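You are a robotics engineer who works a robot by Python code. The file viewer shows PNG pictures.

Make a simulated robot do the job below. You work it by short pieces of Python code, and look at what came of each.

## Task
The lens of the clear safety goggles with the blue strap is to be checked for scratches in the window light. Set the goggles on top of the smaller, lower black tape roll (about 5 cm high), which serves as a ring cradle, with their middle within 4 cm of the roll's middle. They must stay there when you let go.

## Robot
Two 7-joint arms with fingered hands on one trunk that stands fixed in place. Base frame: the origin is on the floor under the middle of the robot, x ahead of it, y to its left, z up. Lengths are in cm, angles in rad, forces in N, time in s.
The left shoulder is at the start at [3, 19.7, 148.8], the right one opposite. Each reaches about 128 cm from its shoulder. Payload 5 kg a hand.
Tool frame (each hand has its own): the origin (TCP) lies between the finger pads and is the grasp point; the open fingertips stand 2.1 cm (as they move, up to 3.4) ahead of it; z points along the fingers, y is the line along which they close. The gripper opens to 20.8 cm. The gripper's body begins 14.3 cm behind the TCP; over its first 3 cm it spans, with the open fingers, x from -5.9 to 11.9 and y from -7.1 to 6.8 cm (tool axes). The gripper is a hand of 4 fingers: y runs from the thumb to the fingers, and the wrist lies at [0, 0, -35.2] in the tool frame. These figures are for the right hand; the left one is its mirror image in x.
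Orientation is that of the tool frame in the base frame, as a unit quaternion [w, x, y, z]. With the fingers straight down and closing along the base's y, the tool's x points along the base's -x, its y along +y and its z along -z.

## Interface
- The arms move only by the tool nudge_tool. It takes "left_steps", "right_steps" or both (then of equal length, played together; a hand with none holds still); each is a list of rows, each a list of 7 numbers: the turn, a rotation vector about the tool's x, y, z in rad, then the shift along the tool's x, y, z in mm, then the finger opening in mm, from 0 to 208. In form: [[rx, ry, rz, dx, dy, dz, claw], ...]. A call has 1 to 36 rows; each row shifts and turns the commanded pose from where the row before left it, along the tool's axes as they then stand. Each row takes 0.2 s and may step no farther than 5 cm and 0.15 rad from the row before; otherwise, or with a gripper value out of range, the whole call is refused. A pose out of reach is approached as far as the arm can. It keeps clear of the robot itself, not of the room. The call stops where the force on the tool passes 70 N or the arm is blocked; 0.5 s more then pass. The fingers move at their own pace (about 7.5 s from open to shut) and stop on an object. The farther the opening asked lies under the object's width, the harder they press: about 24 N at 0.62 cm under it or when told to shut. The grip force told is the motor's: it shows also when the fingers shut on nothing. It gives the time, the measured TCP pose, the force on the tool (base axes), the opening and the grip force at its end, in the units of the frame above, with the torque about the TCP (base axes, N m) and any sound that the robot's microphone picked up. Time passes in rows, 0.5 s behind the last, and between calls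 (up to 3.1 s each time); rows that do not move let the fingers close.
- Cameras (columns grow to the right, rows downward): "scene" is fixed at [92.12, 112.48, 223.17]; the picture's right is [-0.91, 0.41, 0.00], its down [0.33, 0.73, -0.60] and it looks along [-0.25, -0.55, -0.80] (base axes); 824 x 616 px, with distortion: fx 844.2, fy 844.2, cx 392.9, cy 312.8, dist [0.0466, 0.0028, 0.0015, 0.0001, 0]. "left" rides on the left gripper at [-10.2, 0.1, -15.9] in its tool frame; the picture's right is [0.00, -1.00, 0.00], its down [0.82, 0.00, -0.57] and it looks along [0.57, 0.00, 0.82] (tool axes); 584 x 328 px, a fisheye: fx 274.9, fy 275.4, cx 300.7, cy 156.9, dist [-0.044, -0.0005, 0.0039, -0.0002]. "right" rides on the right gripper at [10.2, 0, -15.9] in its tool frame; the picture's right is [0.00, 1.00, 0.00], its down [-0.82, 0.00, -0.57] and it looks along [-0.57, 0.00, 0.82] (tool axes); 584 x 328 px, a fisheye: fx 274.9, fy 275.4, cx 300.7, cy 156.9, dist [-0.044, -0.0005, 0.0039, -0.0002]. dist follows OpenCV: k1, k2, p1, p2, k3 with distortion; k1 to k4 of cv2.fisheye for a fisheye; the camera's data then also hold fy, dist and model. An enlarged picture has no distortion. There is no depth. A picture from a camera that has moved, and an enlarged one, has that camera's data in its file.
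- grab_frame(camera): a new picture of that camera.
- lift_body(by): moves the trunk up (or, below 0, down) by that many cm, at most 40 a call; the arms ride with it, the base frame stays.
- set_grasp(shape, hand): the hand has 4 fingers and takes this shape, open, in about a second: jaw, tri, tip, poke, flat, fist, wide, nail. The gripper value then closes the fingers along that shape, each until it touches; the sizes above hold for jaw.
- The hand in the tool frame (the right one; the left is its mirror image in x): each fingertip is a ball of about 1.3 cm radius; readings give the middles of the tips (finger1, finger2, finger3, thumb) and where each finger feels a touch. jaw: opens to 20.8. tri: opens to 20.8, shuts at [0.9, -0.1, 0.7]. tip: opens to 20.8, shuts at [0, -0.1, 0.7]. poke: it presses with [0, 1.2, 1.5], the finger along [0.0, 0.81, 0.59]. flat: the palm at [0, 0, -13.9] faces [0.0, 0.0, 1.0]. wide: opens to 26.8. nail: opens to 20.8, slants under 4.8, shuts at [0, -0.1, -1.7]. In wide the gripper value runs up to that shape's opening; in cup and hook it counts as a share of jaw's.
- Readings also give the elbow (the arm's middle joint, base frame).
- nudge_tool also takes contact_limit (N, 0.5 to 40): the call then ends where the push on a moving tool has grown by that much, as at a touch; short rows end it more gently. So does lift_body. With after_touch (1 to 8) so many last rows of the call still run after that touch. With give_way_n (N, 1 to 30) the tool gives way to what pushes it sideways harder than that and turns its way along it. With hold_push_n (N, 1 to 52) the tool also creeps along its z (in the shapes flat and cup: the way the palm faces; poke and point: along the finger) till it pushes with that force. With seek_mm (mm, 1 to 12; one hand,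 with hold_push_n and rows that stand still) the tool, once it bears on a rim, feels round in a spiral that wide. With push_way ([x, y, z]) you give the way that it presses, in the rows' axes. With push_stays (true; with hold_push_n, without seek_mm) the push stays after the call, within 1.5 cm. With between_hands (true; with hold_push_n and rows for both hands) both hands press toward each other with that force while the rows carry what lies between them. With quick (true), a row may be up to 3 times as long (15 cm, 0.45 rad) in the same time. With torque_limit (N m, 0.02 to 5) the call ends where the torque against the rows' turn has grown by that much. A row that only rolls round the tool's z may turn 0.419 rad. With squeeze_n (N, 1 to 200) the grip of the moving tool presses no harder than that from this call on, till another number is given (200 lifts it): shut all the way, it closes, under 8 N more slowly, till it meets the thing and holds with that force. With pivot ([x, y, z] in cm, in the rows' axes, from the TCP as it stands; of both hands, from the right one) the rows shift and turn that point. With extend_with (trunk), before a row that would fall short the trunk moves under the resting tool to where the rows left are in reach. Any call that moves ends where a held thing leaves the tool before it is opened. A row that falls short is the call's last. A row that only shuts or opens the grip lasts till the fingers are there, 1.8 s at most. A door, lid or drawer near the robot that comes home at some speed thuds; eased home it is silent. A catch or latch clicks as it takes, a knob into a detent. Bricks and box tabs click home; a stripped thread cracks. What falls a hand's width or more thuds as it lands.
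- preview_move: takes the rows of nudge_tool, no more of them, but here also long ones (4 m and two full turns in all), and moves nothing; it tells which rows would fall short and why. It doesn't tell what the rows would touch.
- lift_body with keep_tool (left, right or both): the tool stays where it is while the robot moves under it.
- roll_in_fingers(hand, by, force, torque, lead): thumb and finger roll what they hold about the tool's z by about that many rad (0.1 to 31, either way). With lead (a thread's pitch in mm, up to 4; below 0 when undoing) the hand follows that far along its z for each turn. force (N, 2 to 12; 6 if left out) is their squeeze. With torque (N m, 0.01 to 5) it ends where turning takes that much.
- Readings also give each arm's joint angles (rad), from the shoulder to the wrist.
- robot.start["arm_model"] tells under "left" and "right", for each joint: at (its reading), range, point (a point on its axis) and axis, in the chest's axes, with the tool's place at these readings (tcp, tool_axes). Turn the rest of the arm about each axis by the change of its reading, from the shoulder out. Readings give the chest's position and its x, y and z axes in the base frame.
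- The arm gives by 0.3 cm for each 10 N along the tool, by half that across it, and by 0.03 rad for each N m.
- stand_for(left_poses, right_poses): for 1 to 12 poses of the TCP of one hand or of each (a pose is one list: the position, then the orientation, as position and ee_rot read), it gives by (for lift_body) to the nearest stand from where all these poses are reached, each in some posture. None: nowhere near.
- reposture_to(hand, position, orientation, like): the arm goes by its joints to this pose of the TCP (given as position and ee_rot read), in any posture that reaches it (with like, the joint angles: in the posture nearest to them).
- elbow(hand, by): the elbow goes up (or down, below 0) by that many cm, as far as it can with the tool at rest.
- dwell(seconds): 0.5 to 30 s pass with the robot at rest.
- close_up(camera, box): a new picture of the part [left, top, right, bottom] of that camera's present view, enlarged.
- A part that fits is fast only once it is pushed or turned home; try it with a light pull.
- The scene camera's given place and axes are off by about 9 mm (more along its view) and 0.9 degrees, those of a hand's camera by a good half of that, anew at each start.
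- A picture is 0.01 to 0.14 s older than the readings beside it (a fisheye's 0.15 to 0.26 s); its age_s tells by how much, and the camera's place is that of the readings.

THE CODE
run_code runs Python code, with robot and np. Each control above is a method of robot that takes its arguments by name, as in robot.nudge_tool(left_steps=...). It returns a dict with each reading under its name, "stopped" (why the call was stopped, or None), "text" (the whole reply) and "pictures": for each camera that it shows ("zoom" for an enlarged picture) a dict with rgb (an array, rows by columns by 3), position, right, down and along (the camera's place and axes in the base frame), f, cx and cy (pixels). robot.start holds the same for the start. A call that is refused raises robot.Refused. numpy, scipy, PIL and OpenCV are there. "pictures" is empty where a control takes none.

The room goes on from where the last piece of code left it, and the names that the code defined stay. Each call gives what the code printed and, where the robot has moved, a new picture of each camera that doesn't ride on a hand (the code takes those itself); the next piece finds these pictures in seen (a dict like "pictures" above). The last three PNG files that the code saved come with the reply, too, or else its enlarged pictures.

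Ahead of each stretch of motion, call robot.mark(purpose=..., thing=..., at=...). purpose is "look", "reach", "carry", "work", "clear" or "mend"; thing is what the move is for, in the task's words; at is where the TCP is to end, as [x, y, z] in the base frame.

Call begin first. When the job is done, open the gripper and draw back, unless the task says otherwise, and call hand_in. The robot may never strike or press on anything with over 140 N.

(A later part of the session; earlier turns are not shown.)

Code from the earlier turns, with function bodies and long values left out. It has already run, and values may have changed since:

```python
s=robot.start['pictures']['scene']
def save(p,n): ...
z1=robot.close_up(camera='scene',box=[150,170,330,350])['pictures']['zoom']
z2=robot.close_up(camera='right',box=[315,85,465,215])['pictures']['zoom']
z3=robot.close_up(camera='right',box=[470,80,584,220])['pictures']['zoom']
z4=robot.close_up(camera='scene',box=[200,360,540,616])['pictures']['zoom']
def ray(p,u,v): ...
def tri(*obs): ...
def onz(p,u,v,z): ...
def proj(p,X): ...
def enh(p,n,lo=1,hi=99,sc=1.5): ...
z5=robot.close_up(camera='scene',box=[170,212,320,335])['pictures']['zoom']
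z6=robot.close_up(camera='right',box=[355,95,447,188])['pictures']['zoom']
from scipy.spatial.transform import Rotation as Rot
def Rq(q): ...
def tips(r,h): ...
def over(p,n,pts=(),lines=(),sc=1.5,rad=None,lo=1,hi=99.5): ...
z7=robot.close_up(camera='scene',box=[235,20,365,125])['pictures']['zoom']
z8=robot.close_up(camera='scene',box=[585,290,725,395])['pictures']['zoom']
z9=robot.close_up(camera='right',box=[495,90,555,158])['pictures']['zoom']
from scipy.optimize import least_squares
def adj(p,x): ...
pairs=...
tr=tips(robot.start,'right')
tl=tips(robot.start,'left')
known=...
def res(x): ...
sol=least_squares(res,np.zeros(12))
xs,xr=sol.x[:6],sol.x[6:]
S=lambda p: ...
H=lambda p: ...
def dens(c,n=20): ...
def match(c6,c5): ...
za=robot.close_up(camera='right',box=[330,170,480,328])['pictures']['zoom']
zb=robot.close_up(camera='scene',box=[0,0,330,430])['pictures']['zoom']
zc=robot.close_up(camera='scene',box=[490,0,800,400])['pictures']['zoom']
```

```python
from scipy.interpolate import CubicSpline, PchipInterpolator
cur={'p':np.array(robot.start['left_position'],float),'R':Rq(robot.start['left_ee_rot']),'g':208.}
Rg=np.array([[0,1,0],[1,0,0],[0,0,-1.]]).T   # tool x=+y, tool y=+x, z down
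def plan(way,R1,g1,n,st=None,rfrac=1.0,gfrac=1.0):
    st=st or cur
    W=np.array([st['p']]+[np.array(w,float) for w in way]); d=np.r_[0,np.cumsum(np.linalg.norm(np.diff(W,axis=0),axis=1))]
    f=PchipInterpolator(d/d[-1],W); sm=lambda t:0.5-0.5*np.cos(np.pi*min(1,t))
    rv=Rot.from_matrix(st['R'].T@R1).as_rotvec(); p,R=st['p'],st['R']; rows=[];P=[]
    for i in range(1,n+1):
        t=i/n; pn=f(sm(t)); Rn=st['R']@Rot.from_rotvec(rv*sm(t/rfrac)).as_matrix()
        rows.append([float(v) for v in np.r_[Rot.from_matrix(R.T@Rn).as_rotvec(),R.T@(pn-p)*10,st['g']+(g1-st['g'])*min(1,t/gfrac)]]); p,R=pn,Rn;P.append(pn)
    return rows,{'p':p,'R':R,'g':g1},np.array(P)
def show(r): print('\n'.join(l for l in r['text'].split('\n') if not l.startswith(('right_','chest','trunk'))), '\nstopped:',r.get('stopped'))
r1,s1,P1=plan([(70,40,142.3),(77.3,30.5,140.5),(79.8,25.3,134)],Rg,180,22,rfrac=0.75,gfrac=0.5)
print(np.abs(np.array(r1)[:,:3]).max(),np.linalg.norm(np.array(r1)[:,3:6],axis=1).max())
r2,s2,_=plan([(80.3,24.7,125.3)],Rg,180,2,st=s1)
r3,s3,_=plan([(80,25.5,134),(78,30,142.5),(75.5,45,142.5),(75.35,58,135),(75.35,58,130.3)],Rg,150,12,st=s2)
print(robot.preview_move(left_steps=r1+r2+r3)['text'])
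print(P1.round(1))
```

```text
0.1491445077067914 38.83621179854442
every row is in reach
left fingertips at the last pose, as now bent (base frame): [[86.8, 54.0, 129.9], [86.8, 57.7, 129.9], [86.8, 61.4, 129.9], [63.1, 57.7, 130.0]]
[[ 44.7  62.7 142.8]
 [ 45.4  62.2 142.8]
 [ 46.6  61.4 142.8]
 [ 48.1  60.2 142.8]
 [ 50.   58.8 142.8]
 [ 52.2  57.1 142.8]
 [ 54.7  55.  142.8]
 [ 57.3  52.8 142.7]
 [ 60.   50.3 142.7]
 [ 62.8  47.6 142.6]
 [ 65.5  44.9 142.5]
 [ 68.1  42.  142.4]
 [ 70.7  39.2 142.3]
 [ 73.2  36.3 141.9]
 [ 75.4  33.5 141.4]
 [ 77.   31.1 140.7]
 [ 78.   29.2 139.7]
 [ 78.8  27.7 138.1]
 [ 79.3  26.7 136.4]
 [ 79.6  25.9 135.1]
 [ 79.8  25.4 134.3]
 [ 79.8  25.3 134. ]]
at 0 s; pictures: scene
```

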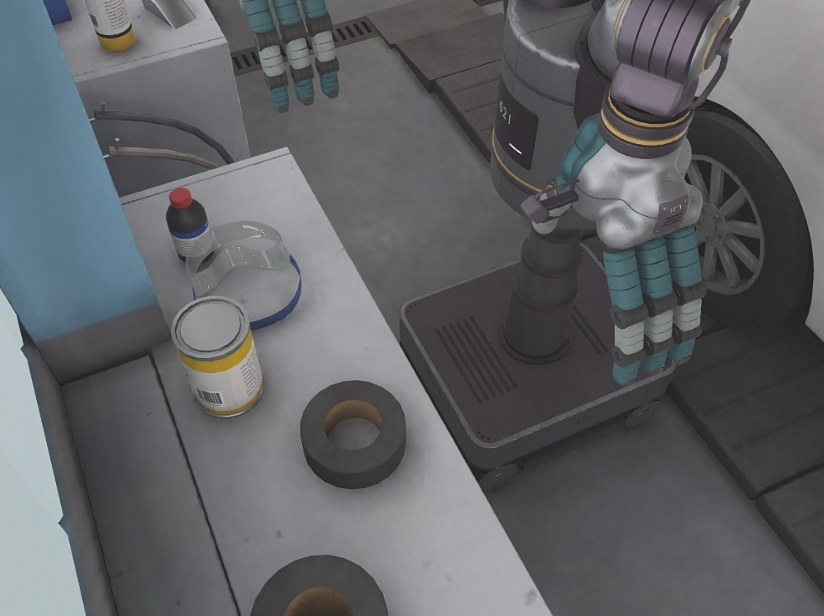

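```python
r1,s1,P1=plan([(70,40,142.3),(77.3,30.5,140.5),(79.8,25.3,134)],Rg,182,24,rfrac=0.75,gfrac=0.5)
robot.mark(purpose='reach',thing='clear safety goggles with the blue strap',at=[79.8,25.3,134])
ra=robot.nudge_tool(left_steps=r1); cur=s1; show(ra); print(tips(ra,'left').round(1), ra['right_position'])
L1=robot.grab_frame(camera='left')['pictures']['left']
R1=robot.grab_frame(camera='right')['pictures']['right']
gp=[(72.56,26.72,124.84),(72.67,26.37,122.88),(87.97,26.68,124.83),(80.3,19,127.4),(80.3,23,127.6),(80.4,34.8,120.2),(81.53,28.56,120.3),(75.35,58.54,125.24),(84.99,15.83,132.8),(88.07,43.04,135)]
over(L1,'l1.png',gp,sc=2); over(H(R1),'r1.png',gp,sc=2)
```

```text
t: 6.1
left_position: [79.53, 24.94, 134.5]
left_ee_rot: [0.001, 0.707, 0.707, 0.003]
left_contact_force: [-0.9, 0.6, 0.7]
left_moment: [-0.01, -0.05, 0.01]
left_finger_gap: 17.93
left_finger_force: 0.1
left_shape: jaw
left_fingertips: [[-3.7, 10.43, 0.81], [-0.02, 10.34, 0.83], [3.71, 10.45, 0.8], [-0.01, -10.55, 0.56]]
left_joint angles: [0.093, 0.681, 0.211, 1.29, -0.515, 1.243, 0.257]
left_elbow: [36.1, 33.7, 180.52]
left joints allow a turn about the tool's z of: [3.491, -3.316] 
stopped: None
[[ 90.   21.2 133.7]
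 [ 89.9  24.9 133.7]
 [ 90.   28.7 133.8]
 [ 69.   24.9 133.9]] [64.88, 7.98, 148.35]
at 6 s; pictures: scene, l1.png, r1.png
```

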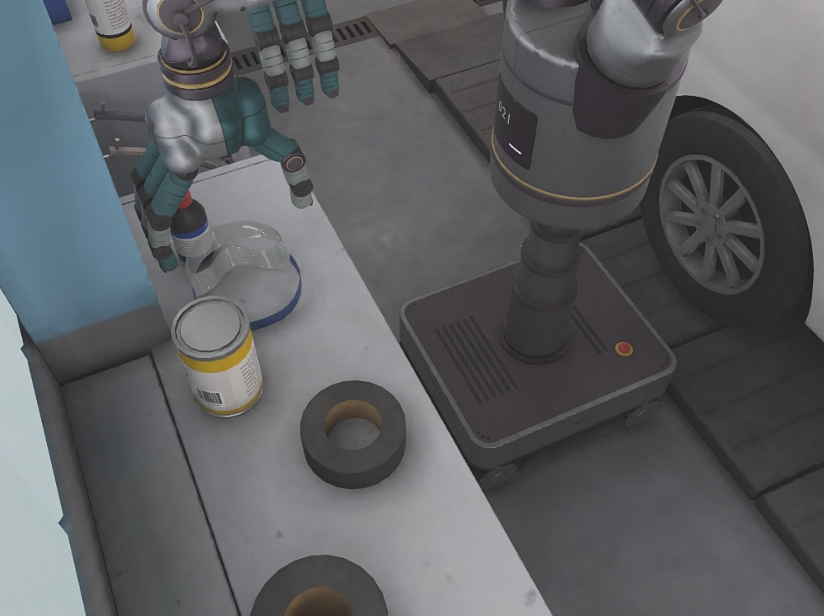

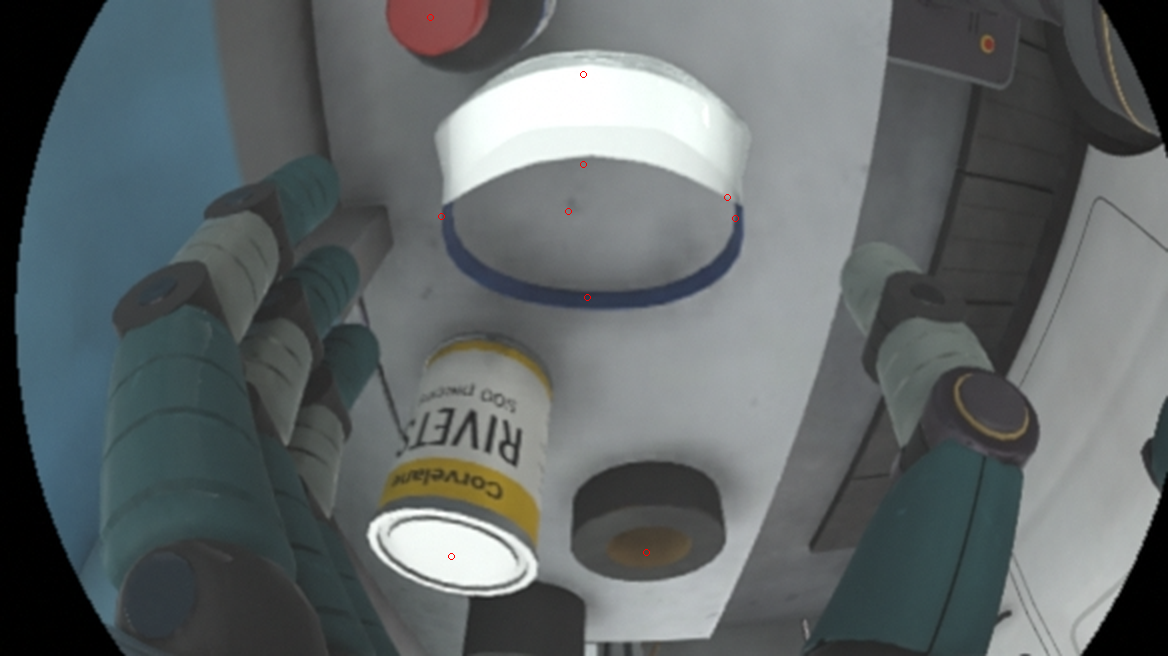

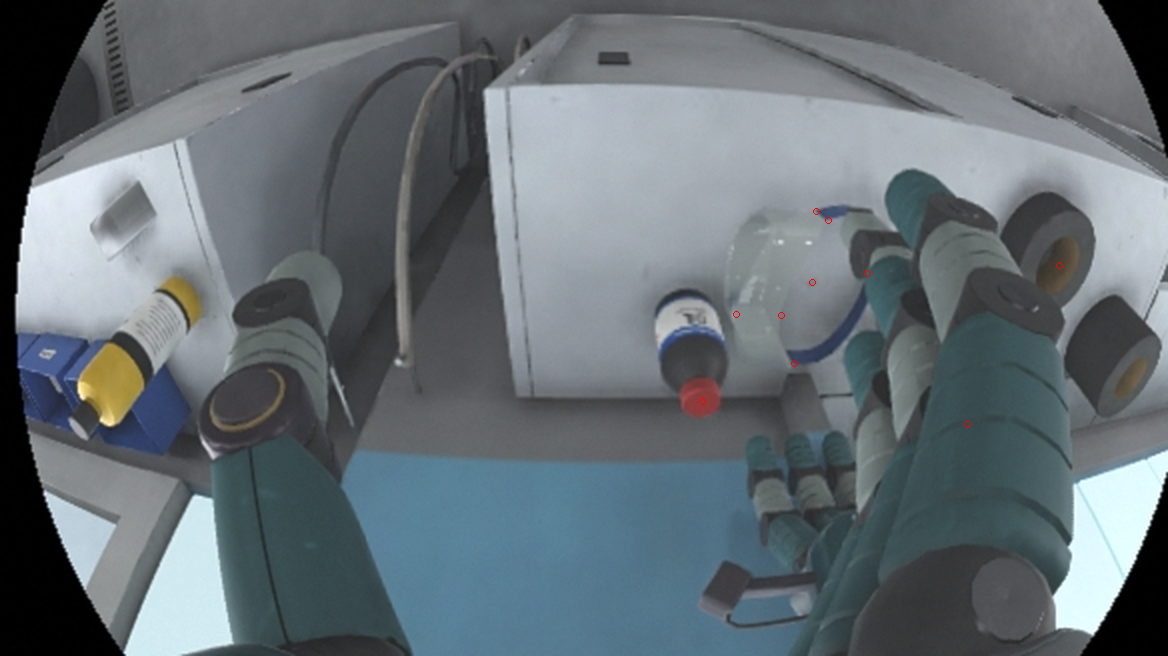

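```python
over(L1,'l1.png',tips(ra,'left'),sc=2,rad=1.15)
zr=robot.close_up(camera='right',box=[350,90,460,250])['pictures']['zoom']; over(H(zr),'zr.png',tips(ra,'left'),sc=1.8,rad=1.3)
zl=robot.close_up(camera='left',box=[205,10,390,170])['pictures']['zoom']; over(zl,'zl.png',gp,sc=1.8)
print({k:v for k,v in zl.items() if k!='rgb'})
```

```text
{'position': array([ 79.44,  15.04, 150.36]), 'right': array([-1.    , -0.006 , -0.0066]), 'down': array([-0.0086,  0.8203,  0.5719]), 'along': array([ 0.0019,  0.5719, -0.8203]), 'f': 731.6, 'cx': 303.1, 'cy': 505.8, 'age_s': 0.203}
at 6 s; pictures: l1.png, zr.png, zl.png
```

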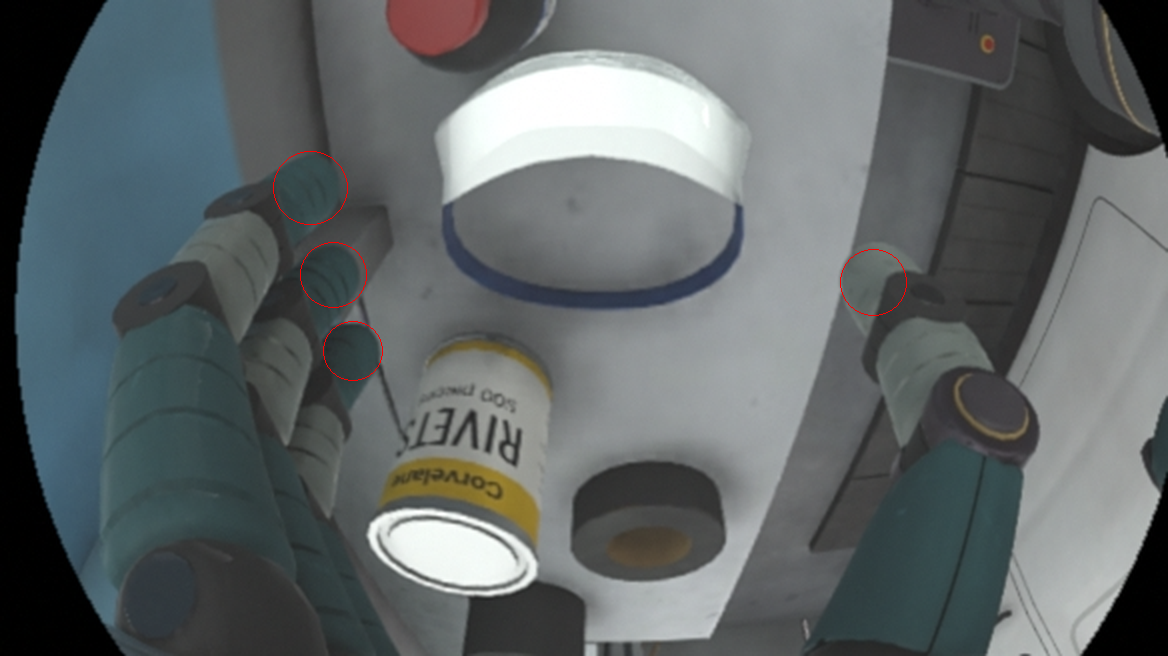

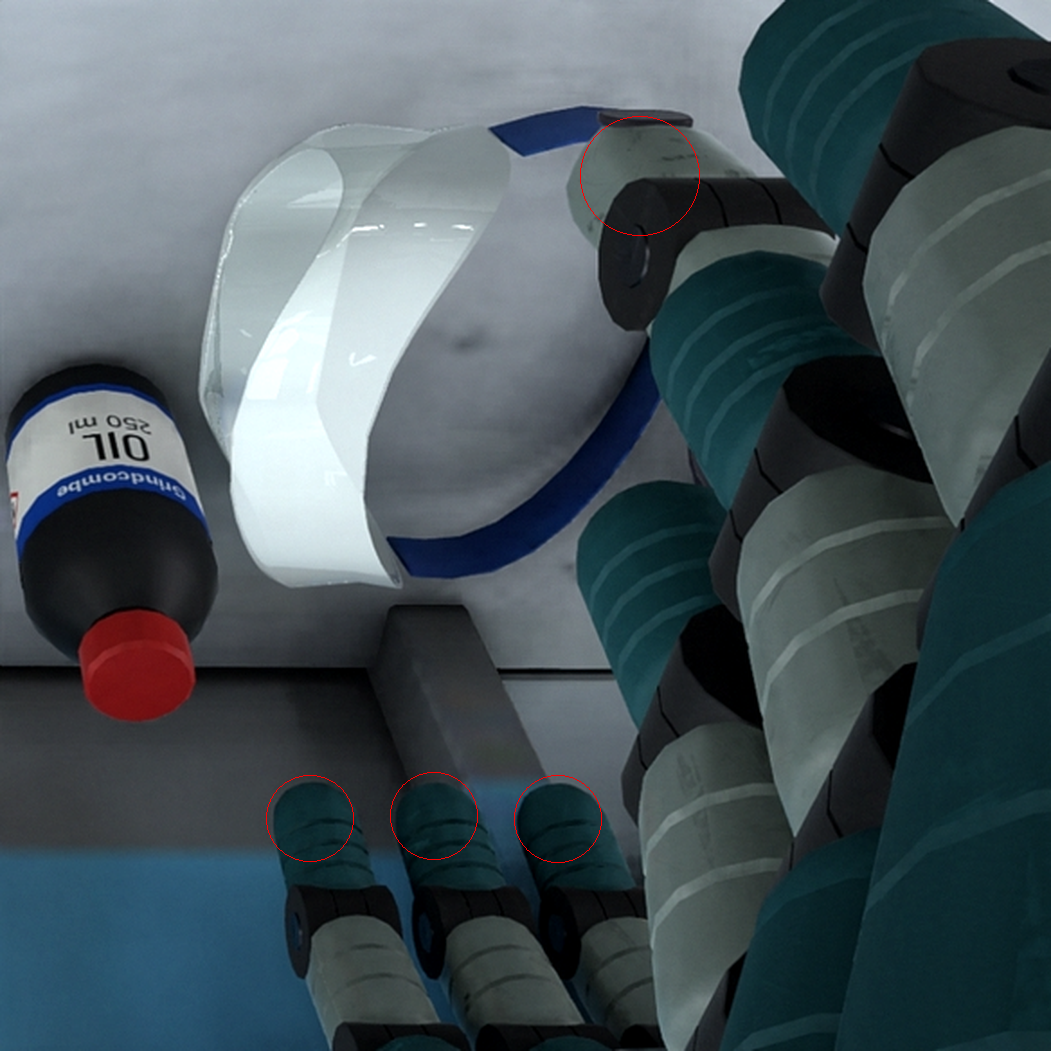

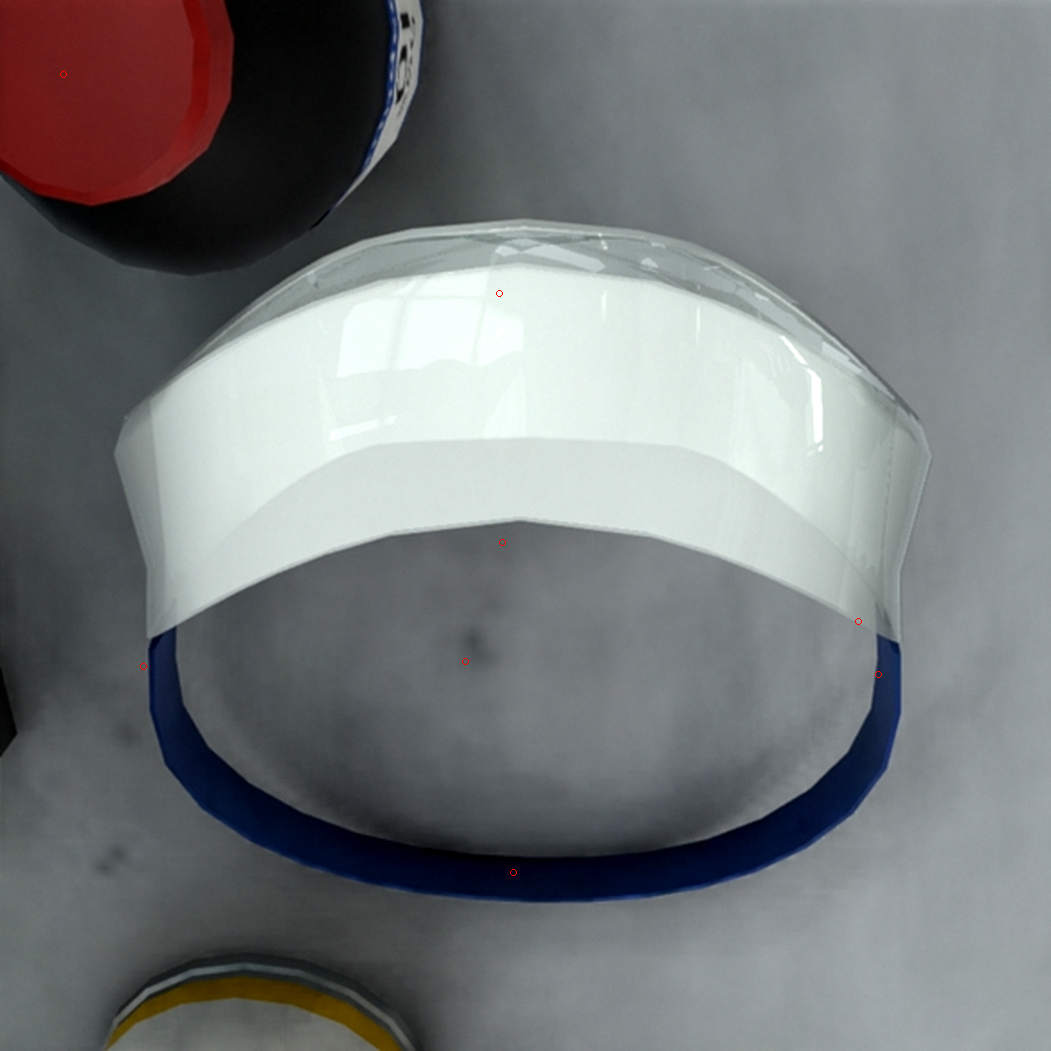

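```python
print('post',onz(L1,194,103.5,120.2),onz(L1,196.5,121.5,120.2))
cur['p']=np.array(ra['left_position'],float)
r2,s2,P2=plan([(80.1,25.0,130),(80.2,25.0,124.5)],Rg,178,9)
robot.mark(purpose='reach',thing='clear safety goggles with the blue strap',at=[80.2,25.0,124.5])
rb=robot.nudge_tool(left_steps=r2,contact_limit=8); cur=s2; show(rb)
if rb['stopped'] is None and abs(rb['left_position'][2]-124.5)<0.5:
    rc=robot.nudge_tool(left_steps=[[0,0,0,0,0,0,140]]*2,squeeze_n=8); cur['g']=140; show(rc); print(tips(rc,'left').round(1))
L2=robot.grab_frame(camera='left')['pictures']['left']; over(L2,'l2.png',sc=2)
zr2=robot.close_up(camera='right',box=[340,75,470,215])['pictures']['zoom']; over(H(zr2),'zr2.png',gp,sc=1.8)
```

```text
post [ 93.03  28.01 120.2 ] [ 93.14  30.59 120.2 ]
t: 10.6
left_position: [80.25, 25.08, 124.48]
left_ee_rot: [0.001, 0.707, 0.707, 0.001]
left_contact_force: [0.3, -0.8, 0.4]
left_moment: [0.04, 0.01, 0.0]
left_finger_gap: 17.83
left_finger_force: 0.1
left_shape: jaw
left_fingertips: [[-3.71, 10.21, 0.76], [-0.03, 10.23, 0.76], [3.72, 10.21, 0.84], [0.01, -10.41, 0.61]]
left_joint angles: [0.117, 0.773, 0.173, 1.344, -0.538, 1.091, 0.274]
left_elbow: [39.14, 33.56, 176.97]
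left joints allow a turn about the tool's z of: [3.491, -3.316] 
stopped: None
t: 12.1
left_position: [80.26, 25.08, 124.49]
left_ee_rot: [0.001, 0.707, 0.707, 0.001]
left_contact_force: [-0.6, 0.3, 0.7]
left_mean force: [-0.04, 0.2, 0.16]
left_moment: [-0.03, -0.02, 0.03]
left_finger_gap: 14.36
left_finger_force: 7.5
left_shape: jaw
left_fingertips: [[-3.71, 8.0, 0.83], [-0.03, 8.29, 0.8], [3.77, 8.66, 0.82], [-0.05, -9.6, 0.53]]
left_touch: [[-2.92, 7.03, 0.65], [0.08, 7.17, 0.81], [3.69, 7.6, 0.89], [0.0, -8.26, 0.38]]
left_joint angles: [0.117, 0.773, 0.173, 1.344, -0.539, 1.091, 0.274]
left_elbow: [39.14, 33.56, 176.97]
left joints allow a turn about the tool's z of: [3.491, -3.316] 
stopped: None
[[ 88.3  21.4 123.7]
 [ 88.6  25.  123.7]
 [ 88.9  28.8 123.7]
 [ 70.7  25.  123.9]]
at 12 s; pictures: scene, l2.png, zr2.png
```

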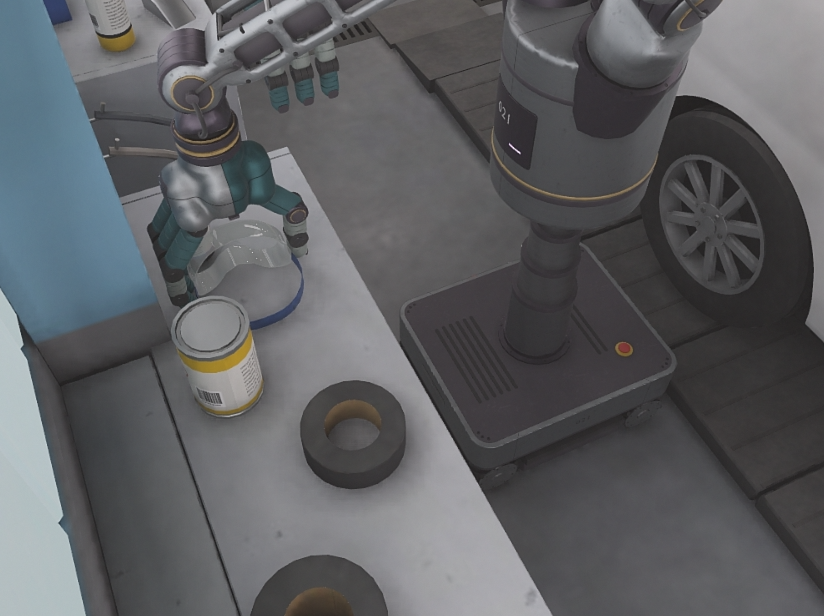

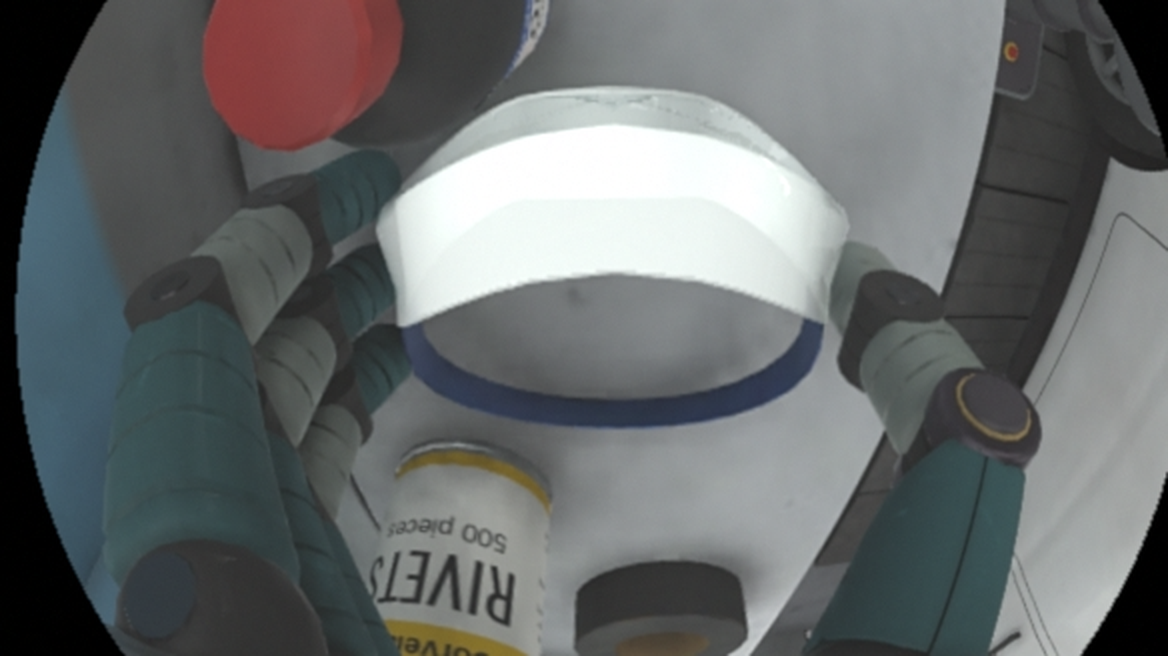

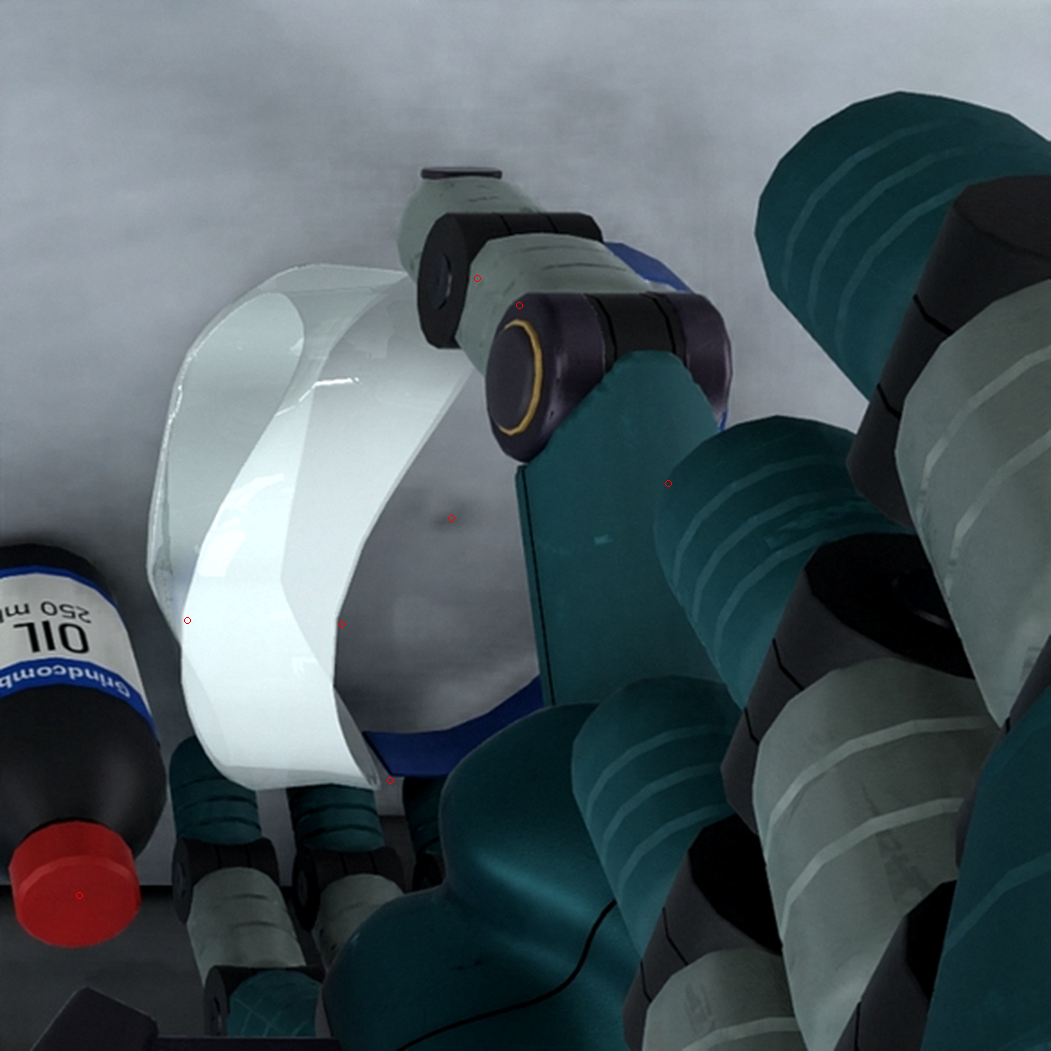

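```python
cur['p']=np.array(rc['left_position'],float)
r3,s3,P3=plan([(79.3,25.8,133.5),(76.8,29.5,140.6),(74.2,41,142.5),(75.0,53,139.8),(75.8,58.3,132.0)],Rg,140,26)
print(np.linalg.norm(np.array(r3)[:,3:6],axis=1).max())
robot.mark(purpose='carry',thing='clear safety goggles with the blue strap',at=[75.8,58.3,132.0])
rd=robot.nudge_tool(left_steps=r3); cur=s3; show(rd); print(tips(rd,'left').round(1))
L3=robot.grab_frame(camera='left')['pictures']['left']; over(L3,'l3.png',[(75.35,58.54,125.24)],sc=2)
zr3=robot.close_up(camera='right',box=[490,80,570,175])['pictures']['zoom']; over(H(zr3),'zr3.png',[(75.35,58.54,125.24)],sc=1.5)
zs3=robot.close_up(camera='scene',box=[255,340,455,500])['pictures']['zoom']; over(S(zs3),'zs3.png',[(75.35,58.54,125.24)],sc=1.3)
```

```text
34.05260086244007
t: 17.8
left_position: [75.88, 58.29, 131.83]
left_ee_rot: [0.001, 0.708, 0.707, 0.0]
left_contact_force: [-0.2, 0.2, -0.5]
left_moment: [-0.01, -0.01, -0.01]
left_finger_gap: 14.34
left_finger_force: 8.5
left_shape: jaw
left_fingertips: [[-3.71, 8.0, 0.83], [-0.03, 8.29, 0.8], [3.77, 8.66, 0.82], [-0.09, -9.61, 0.64]]
left_touch: [[-2.89, 7.06, 0.75], [0.0, 7.24, 0.77], [3.68, 7.6, 0.91], [0.0, -8.3, 0.46]]
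left_joint angles: [0.473, 0.689, 0.161, 1.058, -0.445, 1.292, -0.257]
left_elbow: [33.69, 45.23, 176.0]
left joints allow a turn about the tool's z of: [2.967, -3.665] 
stopped: None
[[ 83.9  54.6 131. ]
 [ 84.2  58.2 131. ]
 [ 84.5  62.  131. ]
 [ 66.3  58.2 131.2]]
at 18 s; pictures: scene, l3.png, zr3.png, zs3.png
```

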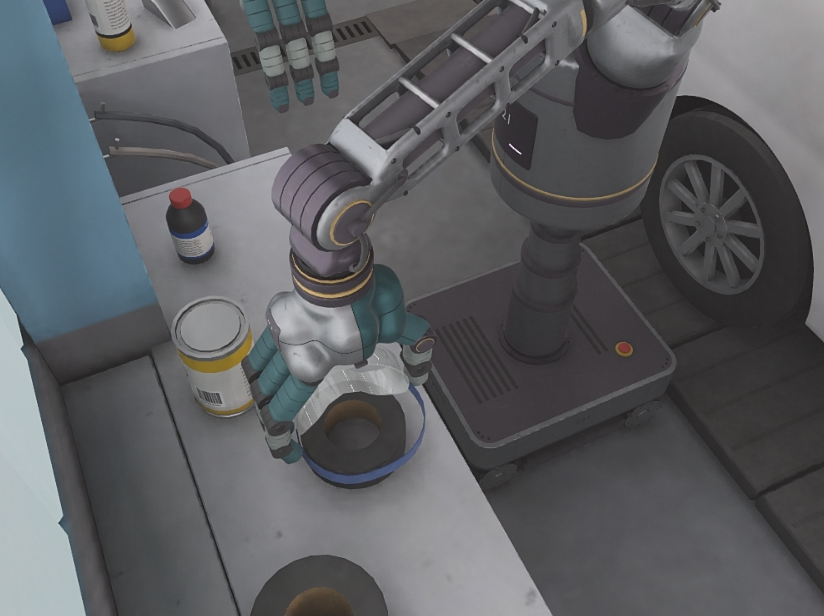

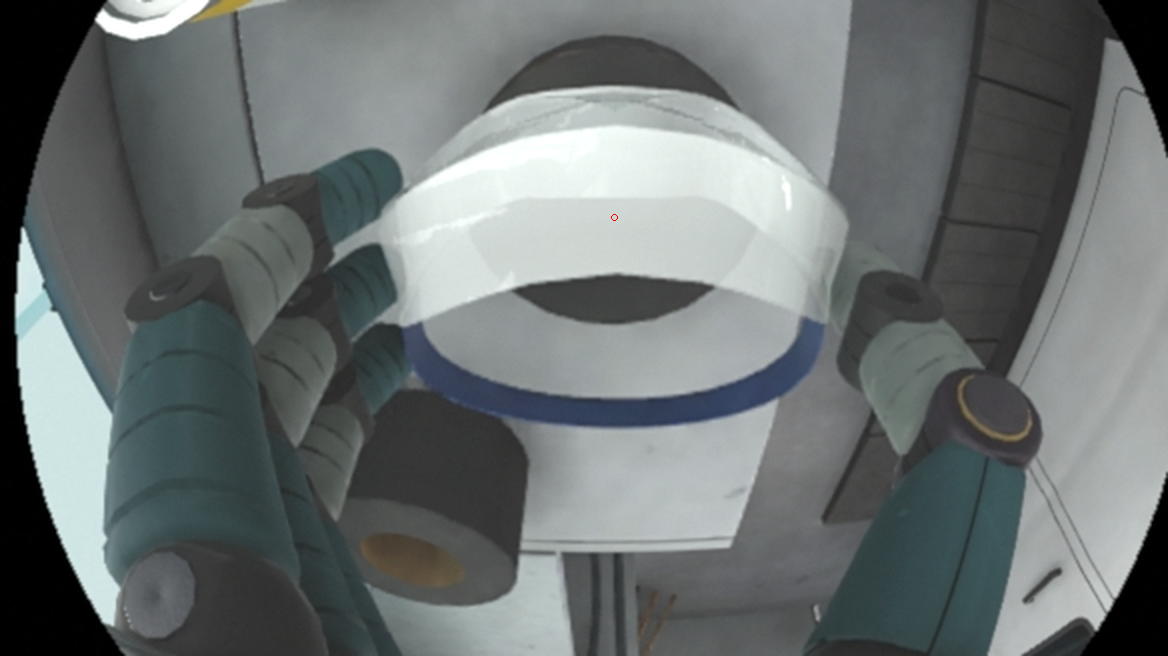

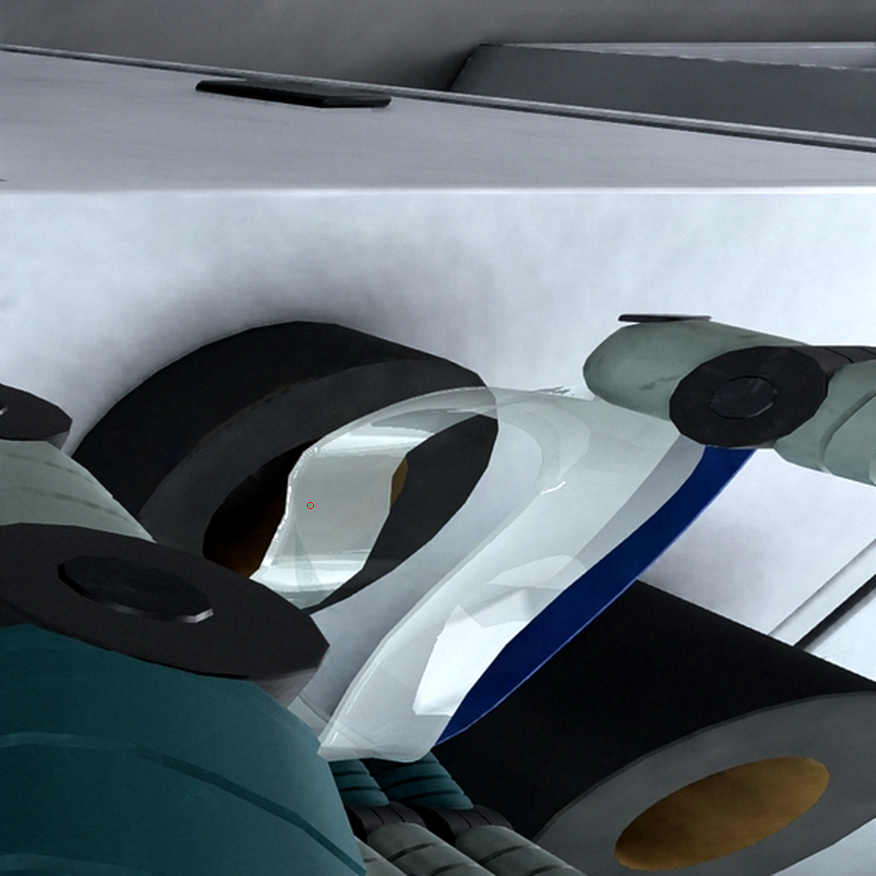

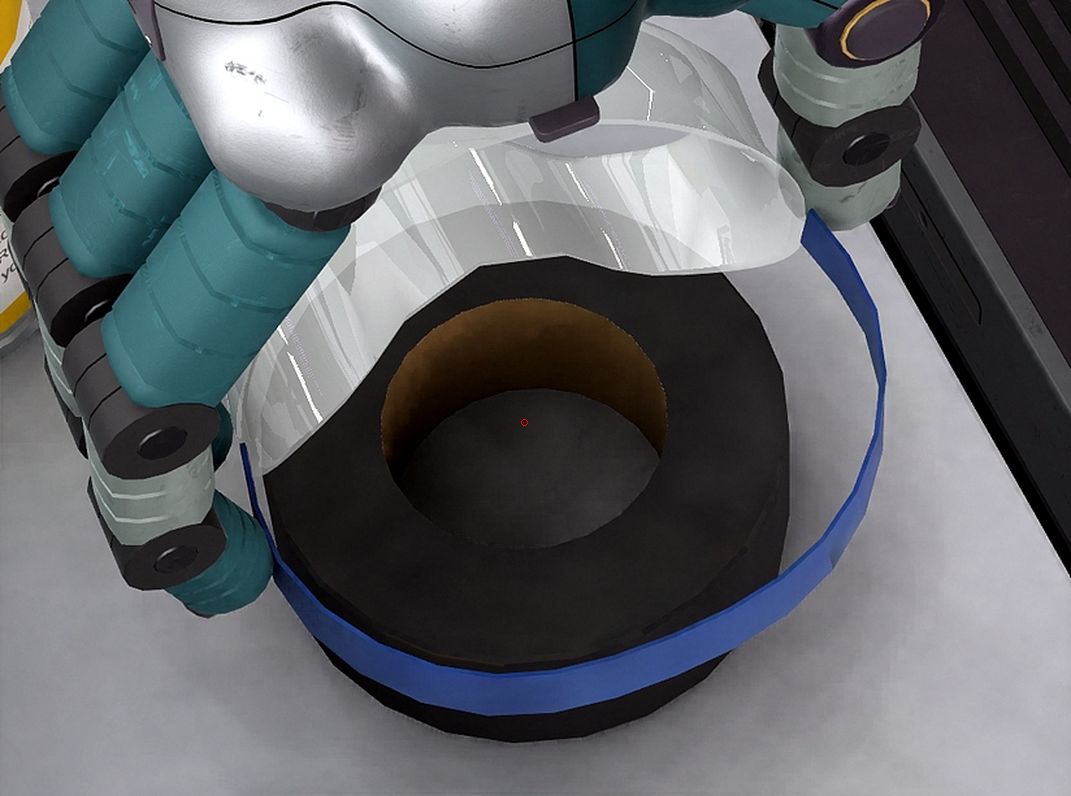

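```python
print('roll far top',onz(L3,306,161.5,125.2),'near base',onz(L3,305,18,120.2))
print('strap near up',tri((S(zs3),811/1.3,209/1.3),(L3,823/2,323/2)),'far up',tri((S(zs3),242/1.3,443/1.3),(L3,403/2,328/2)))
cur['p']=np.array(rd['left_position'],float)
robot.mark(purpose='carry',thing='clear safety goggles with the blue strap',at=[75.9,58.3,129.4])
rows=[[0,0,0,0,0,d,140] for d in (4,5,4,3,2,2,1,1,1,1,1,1,1,1)]
re_=robot.nudge_tool(left_steps=rows,contact_limit=2.5); show(re_)
L4=robot.grab_frame(camera='left')['pictures']['left']; over(L4,'l4.png',[(75.35,58.54,125.24)],sc=2)
zr4=robot.close_up(camera='right',box=[490,80,570,175])['pictures']['zoom']; over(H(zr4),'zr4.png',[(75.35,58.54,125.24)],sc=1.5)
zs4=robot.close_up(camera='scene',box=[255,340,455,500])['pictures']['zoom']; over(S(zs4),'zs4.png',[(75.35,58.54,125.24)],sc=1.3)
```

```text
roll far top [ 75.37  64.43 125.2 ] near base [ 75.54  50.83 120.2 ]
strap near up (array([ 67.52,  59.57, 131.96]), [0.02, 0.02]) far up (array([ 83.17,  59.85, 132.07]), [0.18, 0.18])
t: 21.0
left_position: [75.82, 58.2, 129.02]
left_ee_rot: [0.002, 0.708, 0.707, 0.0]
left_contact_force: [0.1, -0.4, -0.1]
left_moment: [0.03, -0.08, -0.01]
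left_finger_gap: 14.33
left_finger_force: 8.2
left_shape: jaw
left_fingertips: [[-3.71, 8.0, 0.83], [-0.03, 8.29, 0.8], [3.77, 8.66, 0.82], [-0.09, -9.61, 0.64]]
left_touch: [[-2.97, 6.99, 0.81], [0.0, 7.2, 0.78], [3.67, 7.58, 0.94], [-0.04, -8.34, 0.43]]
left_joint angles: [0.48, 0.705, 0.154, 1.089, -0.449, 1.243, -0.25]
left_elbow: [33.84, 45.47, 175.27]
left joints allow a turn about the tool's z of: [2.967, -3.84] 
stopped: None
at 21 s; pictures: scene, l4.png, zr4.png, zs4.png
```

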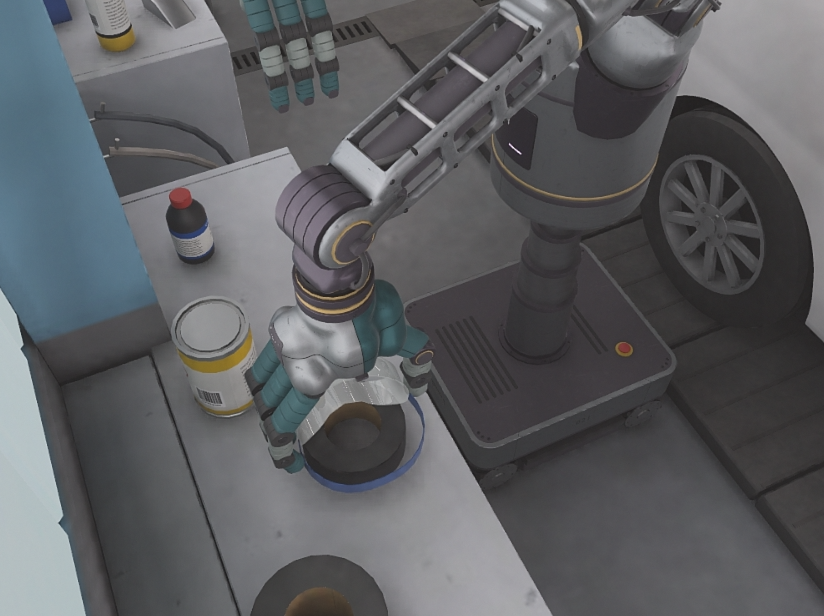

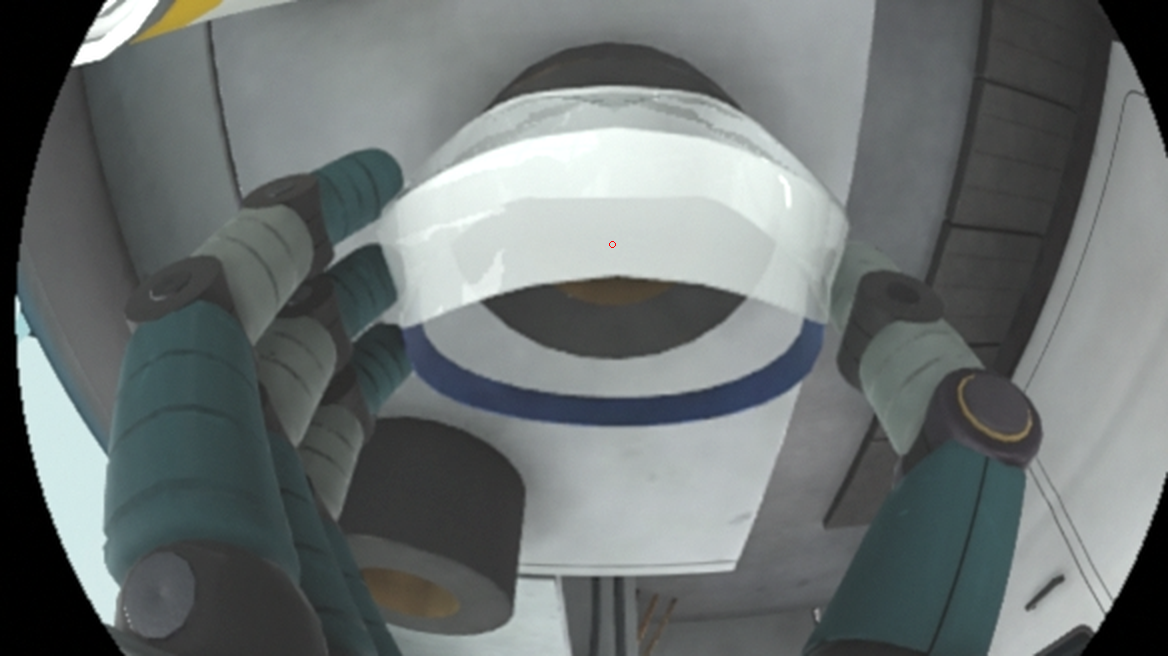

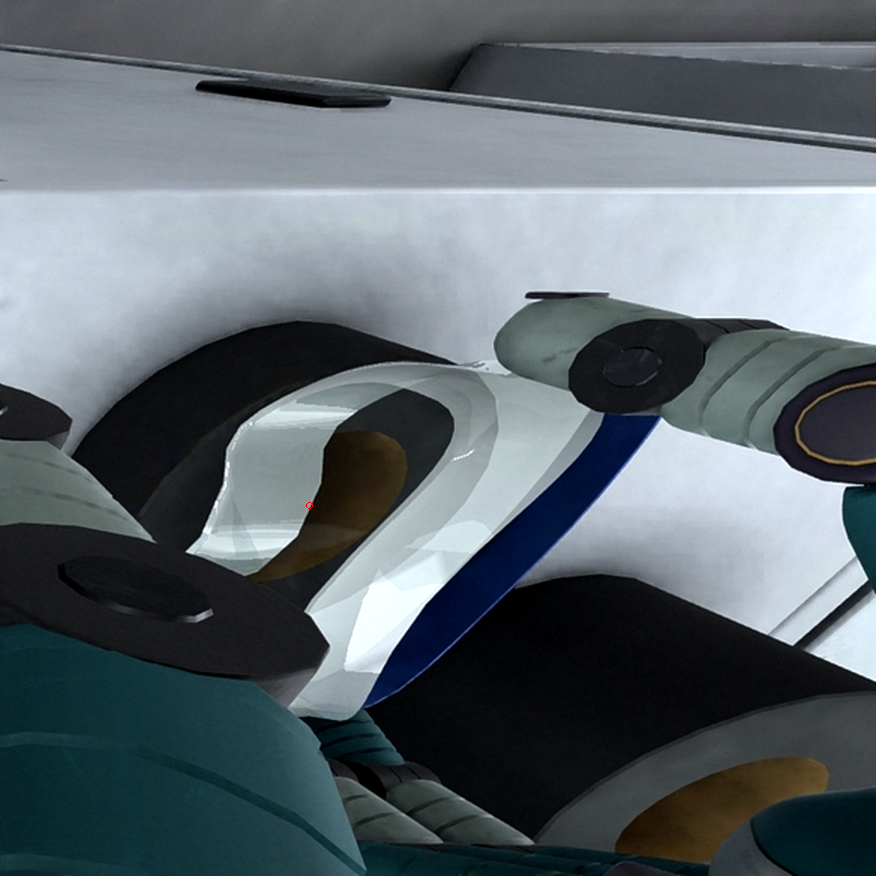

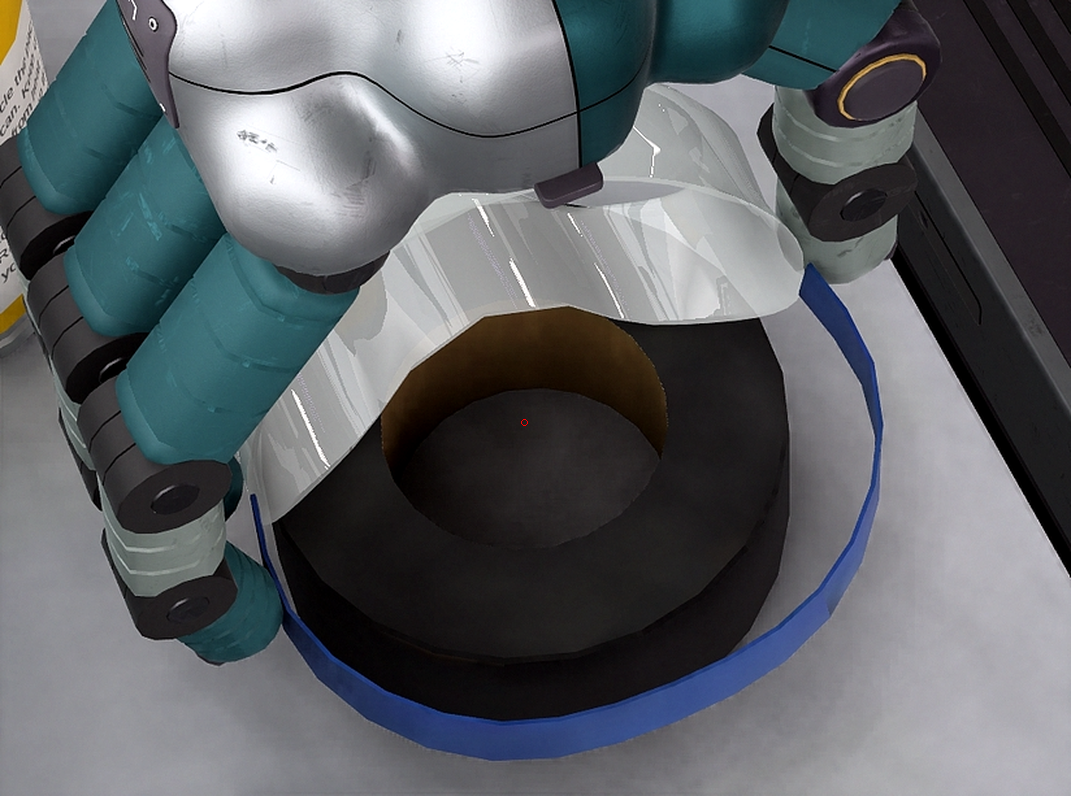

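```python
def edge(p,u,v0,v1):
    a=np.asarray(p['rgb']).astype(float)[v0:v1,u-4:u+5].mean((1,2)); g=np.abs(np.diff(a)); i=g.argmax(); w=g[max(0,i-2):i+3]; return round(v0+max(0,i-2)+(w*np.arange(len(w))).sum()/w.sum(),2)
for p in (L2,L3,L4): print([edge(p,306,38,47),edge(p,306,58,70),edge(p,306,132,143),edge(p,306,194,205),edge(p,306,207,219)])
for zt in (124.7,125.0,125.2): print(zt,[np.linalg.norm(onz(S(z4),*p,zt)[:2]-onz(S(z4),370,156,zt)[:2]).round(2) for p in [(368,273),(372,49)]],[(h,np.linalg.norm(onz(S(z4),368,310,zt-h)[:2]-onz(S(z4),370,156,zt)[:2]).round(2)) for h in (4.2,4.5,4.8,5)])
show(robot.dwell(seconds=1.0))
```

```text
[np.float64(42.32), np.float64(61.33), np.float64(135.37), np.float64(198.56), np.float64(213.02)]
[np.float64(41.97), np.float64(61.86), np.float64(136.16), np.float64(198.19), np.float64(212.97)]
[np.float64(41.94), np.float64(63.0), np.float64(137.06), np.float64(197.78), np.float64(212.2)]
124.7 [np.float64(7.02), np.float64(6.93)] [(4.2, np.float64(7.13)), (4.5, np.float64(6.99)), (4.8, np.float64(6.84)), (5, np.float64(6.75))]
125.0 [np.float64(7.0), np.float64(6.91)] [(4.2, np.float64(7.11)), (4.5, np.float64(6.96)), (4.8, np.float64(6.82)), (5, np.float64(6.73))]
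125.2 [np.float64(6.99), np.float64(6.89)] [(4.2, np.float64(7.09)), (4.5, np.float64(6.94)), (4.8, np.float64(6.8)), (5, np.float64(6.71))]
t: 22.0
left_position: [75.81, 58.2, 129.02]
left_ee_rot: [0.002, 0.708, 0.707, 0.0]
left_contact_force: [0.3, -0.3, 1.2]
left_mean force: [0.1, 0.14, 0.64]
left_moment: [0.01, 0.0, -0.02]
left_finger_gap: 14.33
left_finger_force: 8.1
left_shape: jaw
left_fingertips: [[-3.71, 8.0, 0.83], [-0.03, 8.29, 0.8], [3.77, 8.66, 0.82], [-0.09, -9.61, 0.64]]
left_touch: [[-2.85, 6.98, 0.72], [0.02, 7.28, 0.8], [3.68, 7.55, 0.89], [0.0, -8.23, 0.36]]
left_joint angles: [0.482, 0.705, 0.154, 1.091, -0.447, 1.241, -0.25]
left_elbow: [33.92, 45.43, 175.19] 
stopped: None
at 22 s; pictures: scene
```

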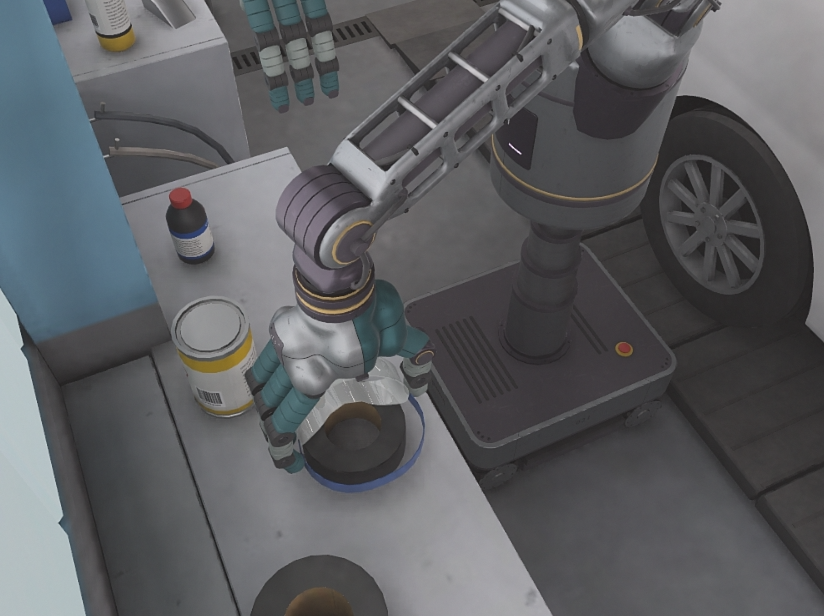

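```python
robot.mark(purpose='clear',thing='clear safety goggles with the blue strap',at=[75.8,58.2,129.0])
rf=robot.nudge_tool(left_steps=[[0,0,0,0,0,0,g] for g in (146,152,158,164,170,176,182,188)]); cur['g']=188; show(rf)
L5=robot.grab_frame(camera='left')['pictures']['left']; over(L5,'l5.png',[(75.35,58.54,125.24)],sc=2)
zr5=robot.close_up(camera='right',box=[490,80,570,175])['pictures']['zoom']; over(H(zr5),'zr5.png',[(75.35,58.54,125.24)],sc=1.5)
zs5=robot.close_up(camera='scene',box=[255,340,455,500])['pictures']['zoom']; over(S(zs5),'zs5.png',[(75.35,58.54,125.24)],sc=1.3)
```

```text
t: 25.5
left_position: [75.8, 58.2, 129.0]
left_ee_rot: [0.001, 0.708, 0.707, 0.0]
left_contact_force: [0.9, -0.4, 0.5]
left_mean force: [-0.02, -0.05, 0.28]
left_moment: [-0.01, -0.02, 0.0]
left_finger_gap: 18.78
left_finger_force: 0.0
left_shape: jaw
left_fingertips: [[-3.69, 10.69, 0.94], [-0.02, 10.75, 0.97], [3.72, 10.67, 0.96], [0.01, -10.93, 0.61]]
left_joint angles: [0.48, 0.705, 0.154, 1.089, -0.449, 1.243, -0.25]
left_elbow: [33.77, 45.32, 175.49]
left joints allow a turn about the tool's z of: [2.967, -3.84] 
stopped: None
at 26 s; pictures: scene, l5.png, zr5.png, zs5.png
```

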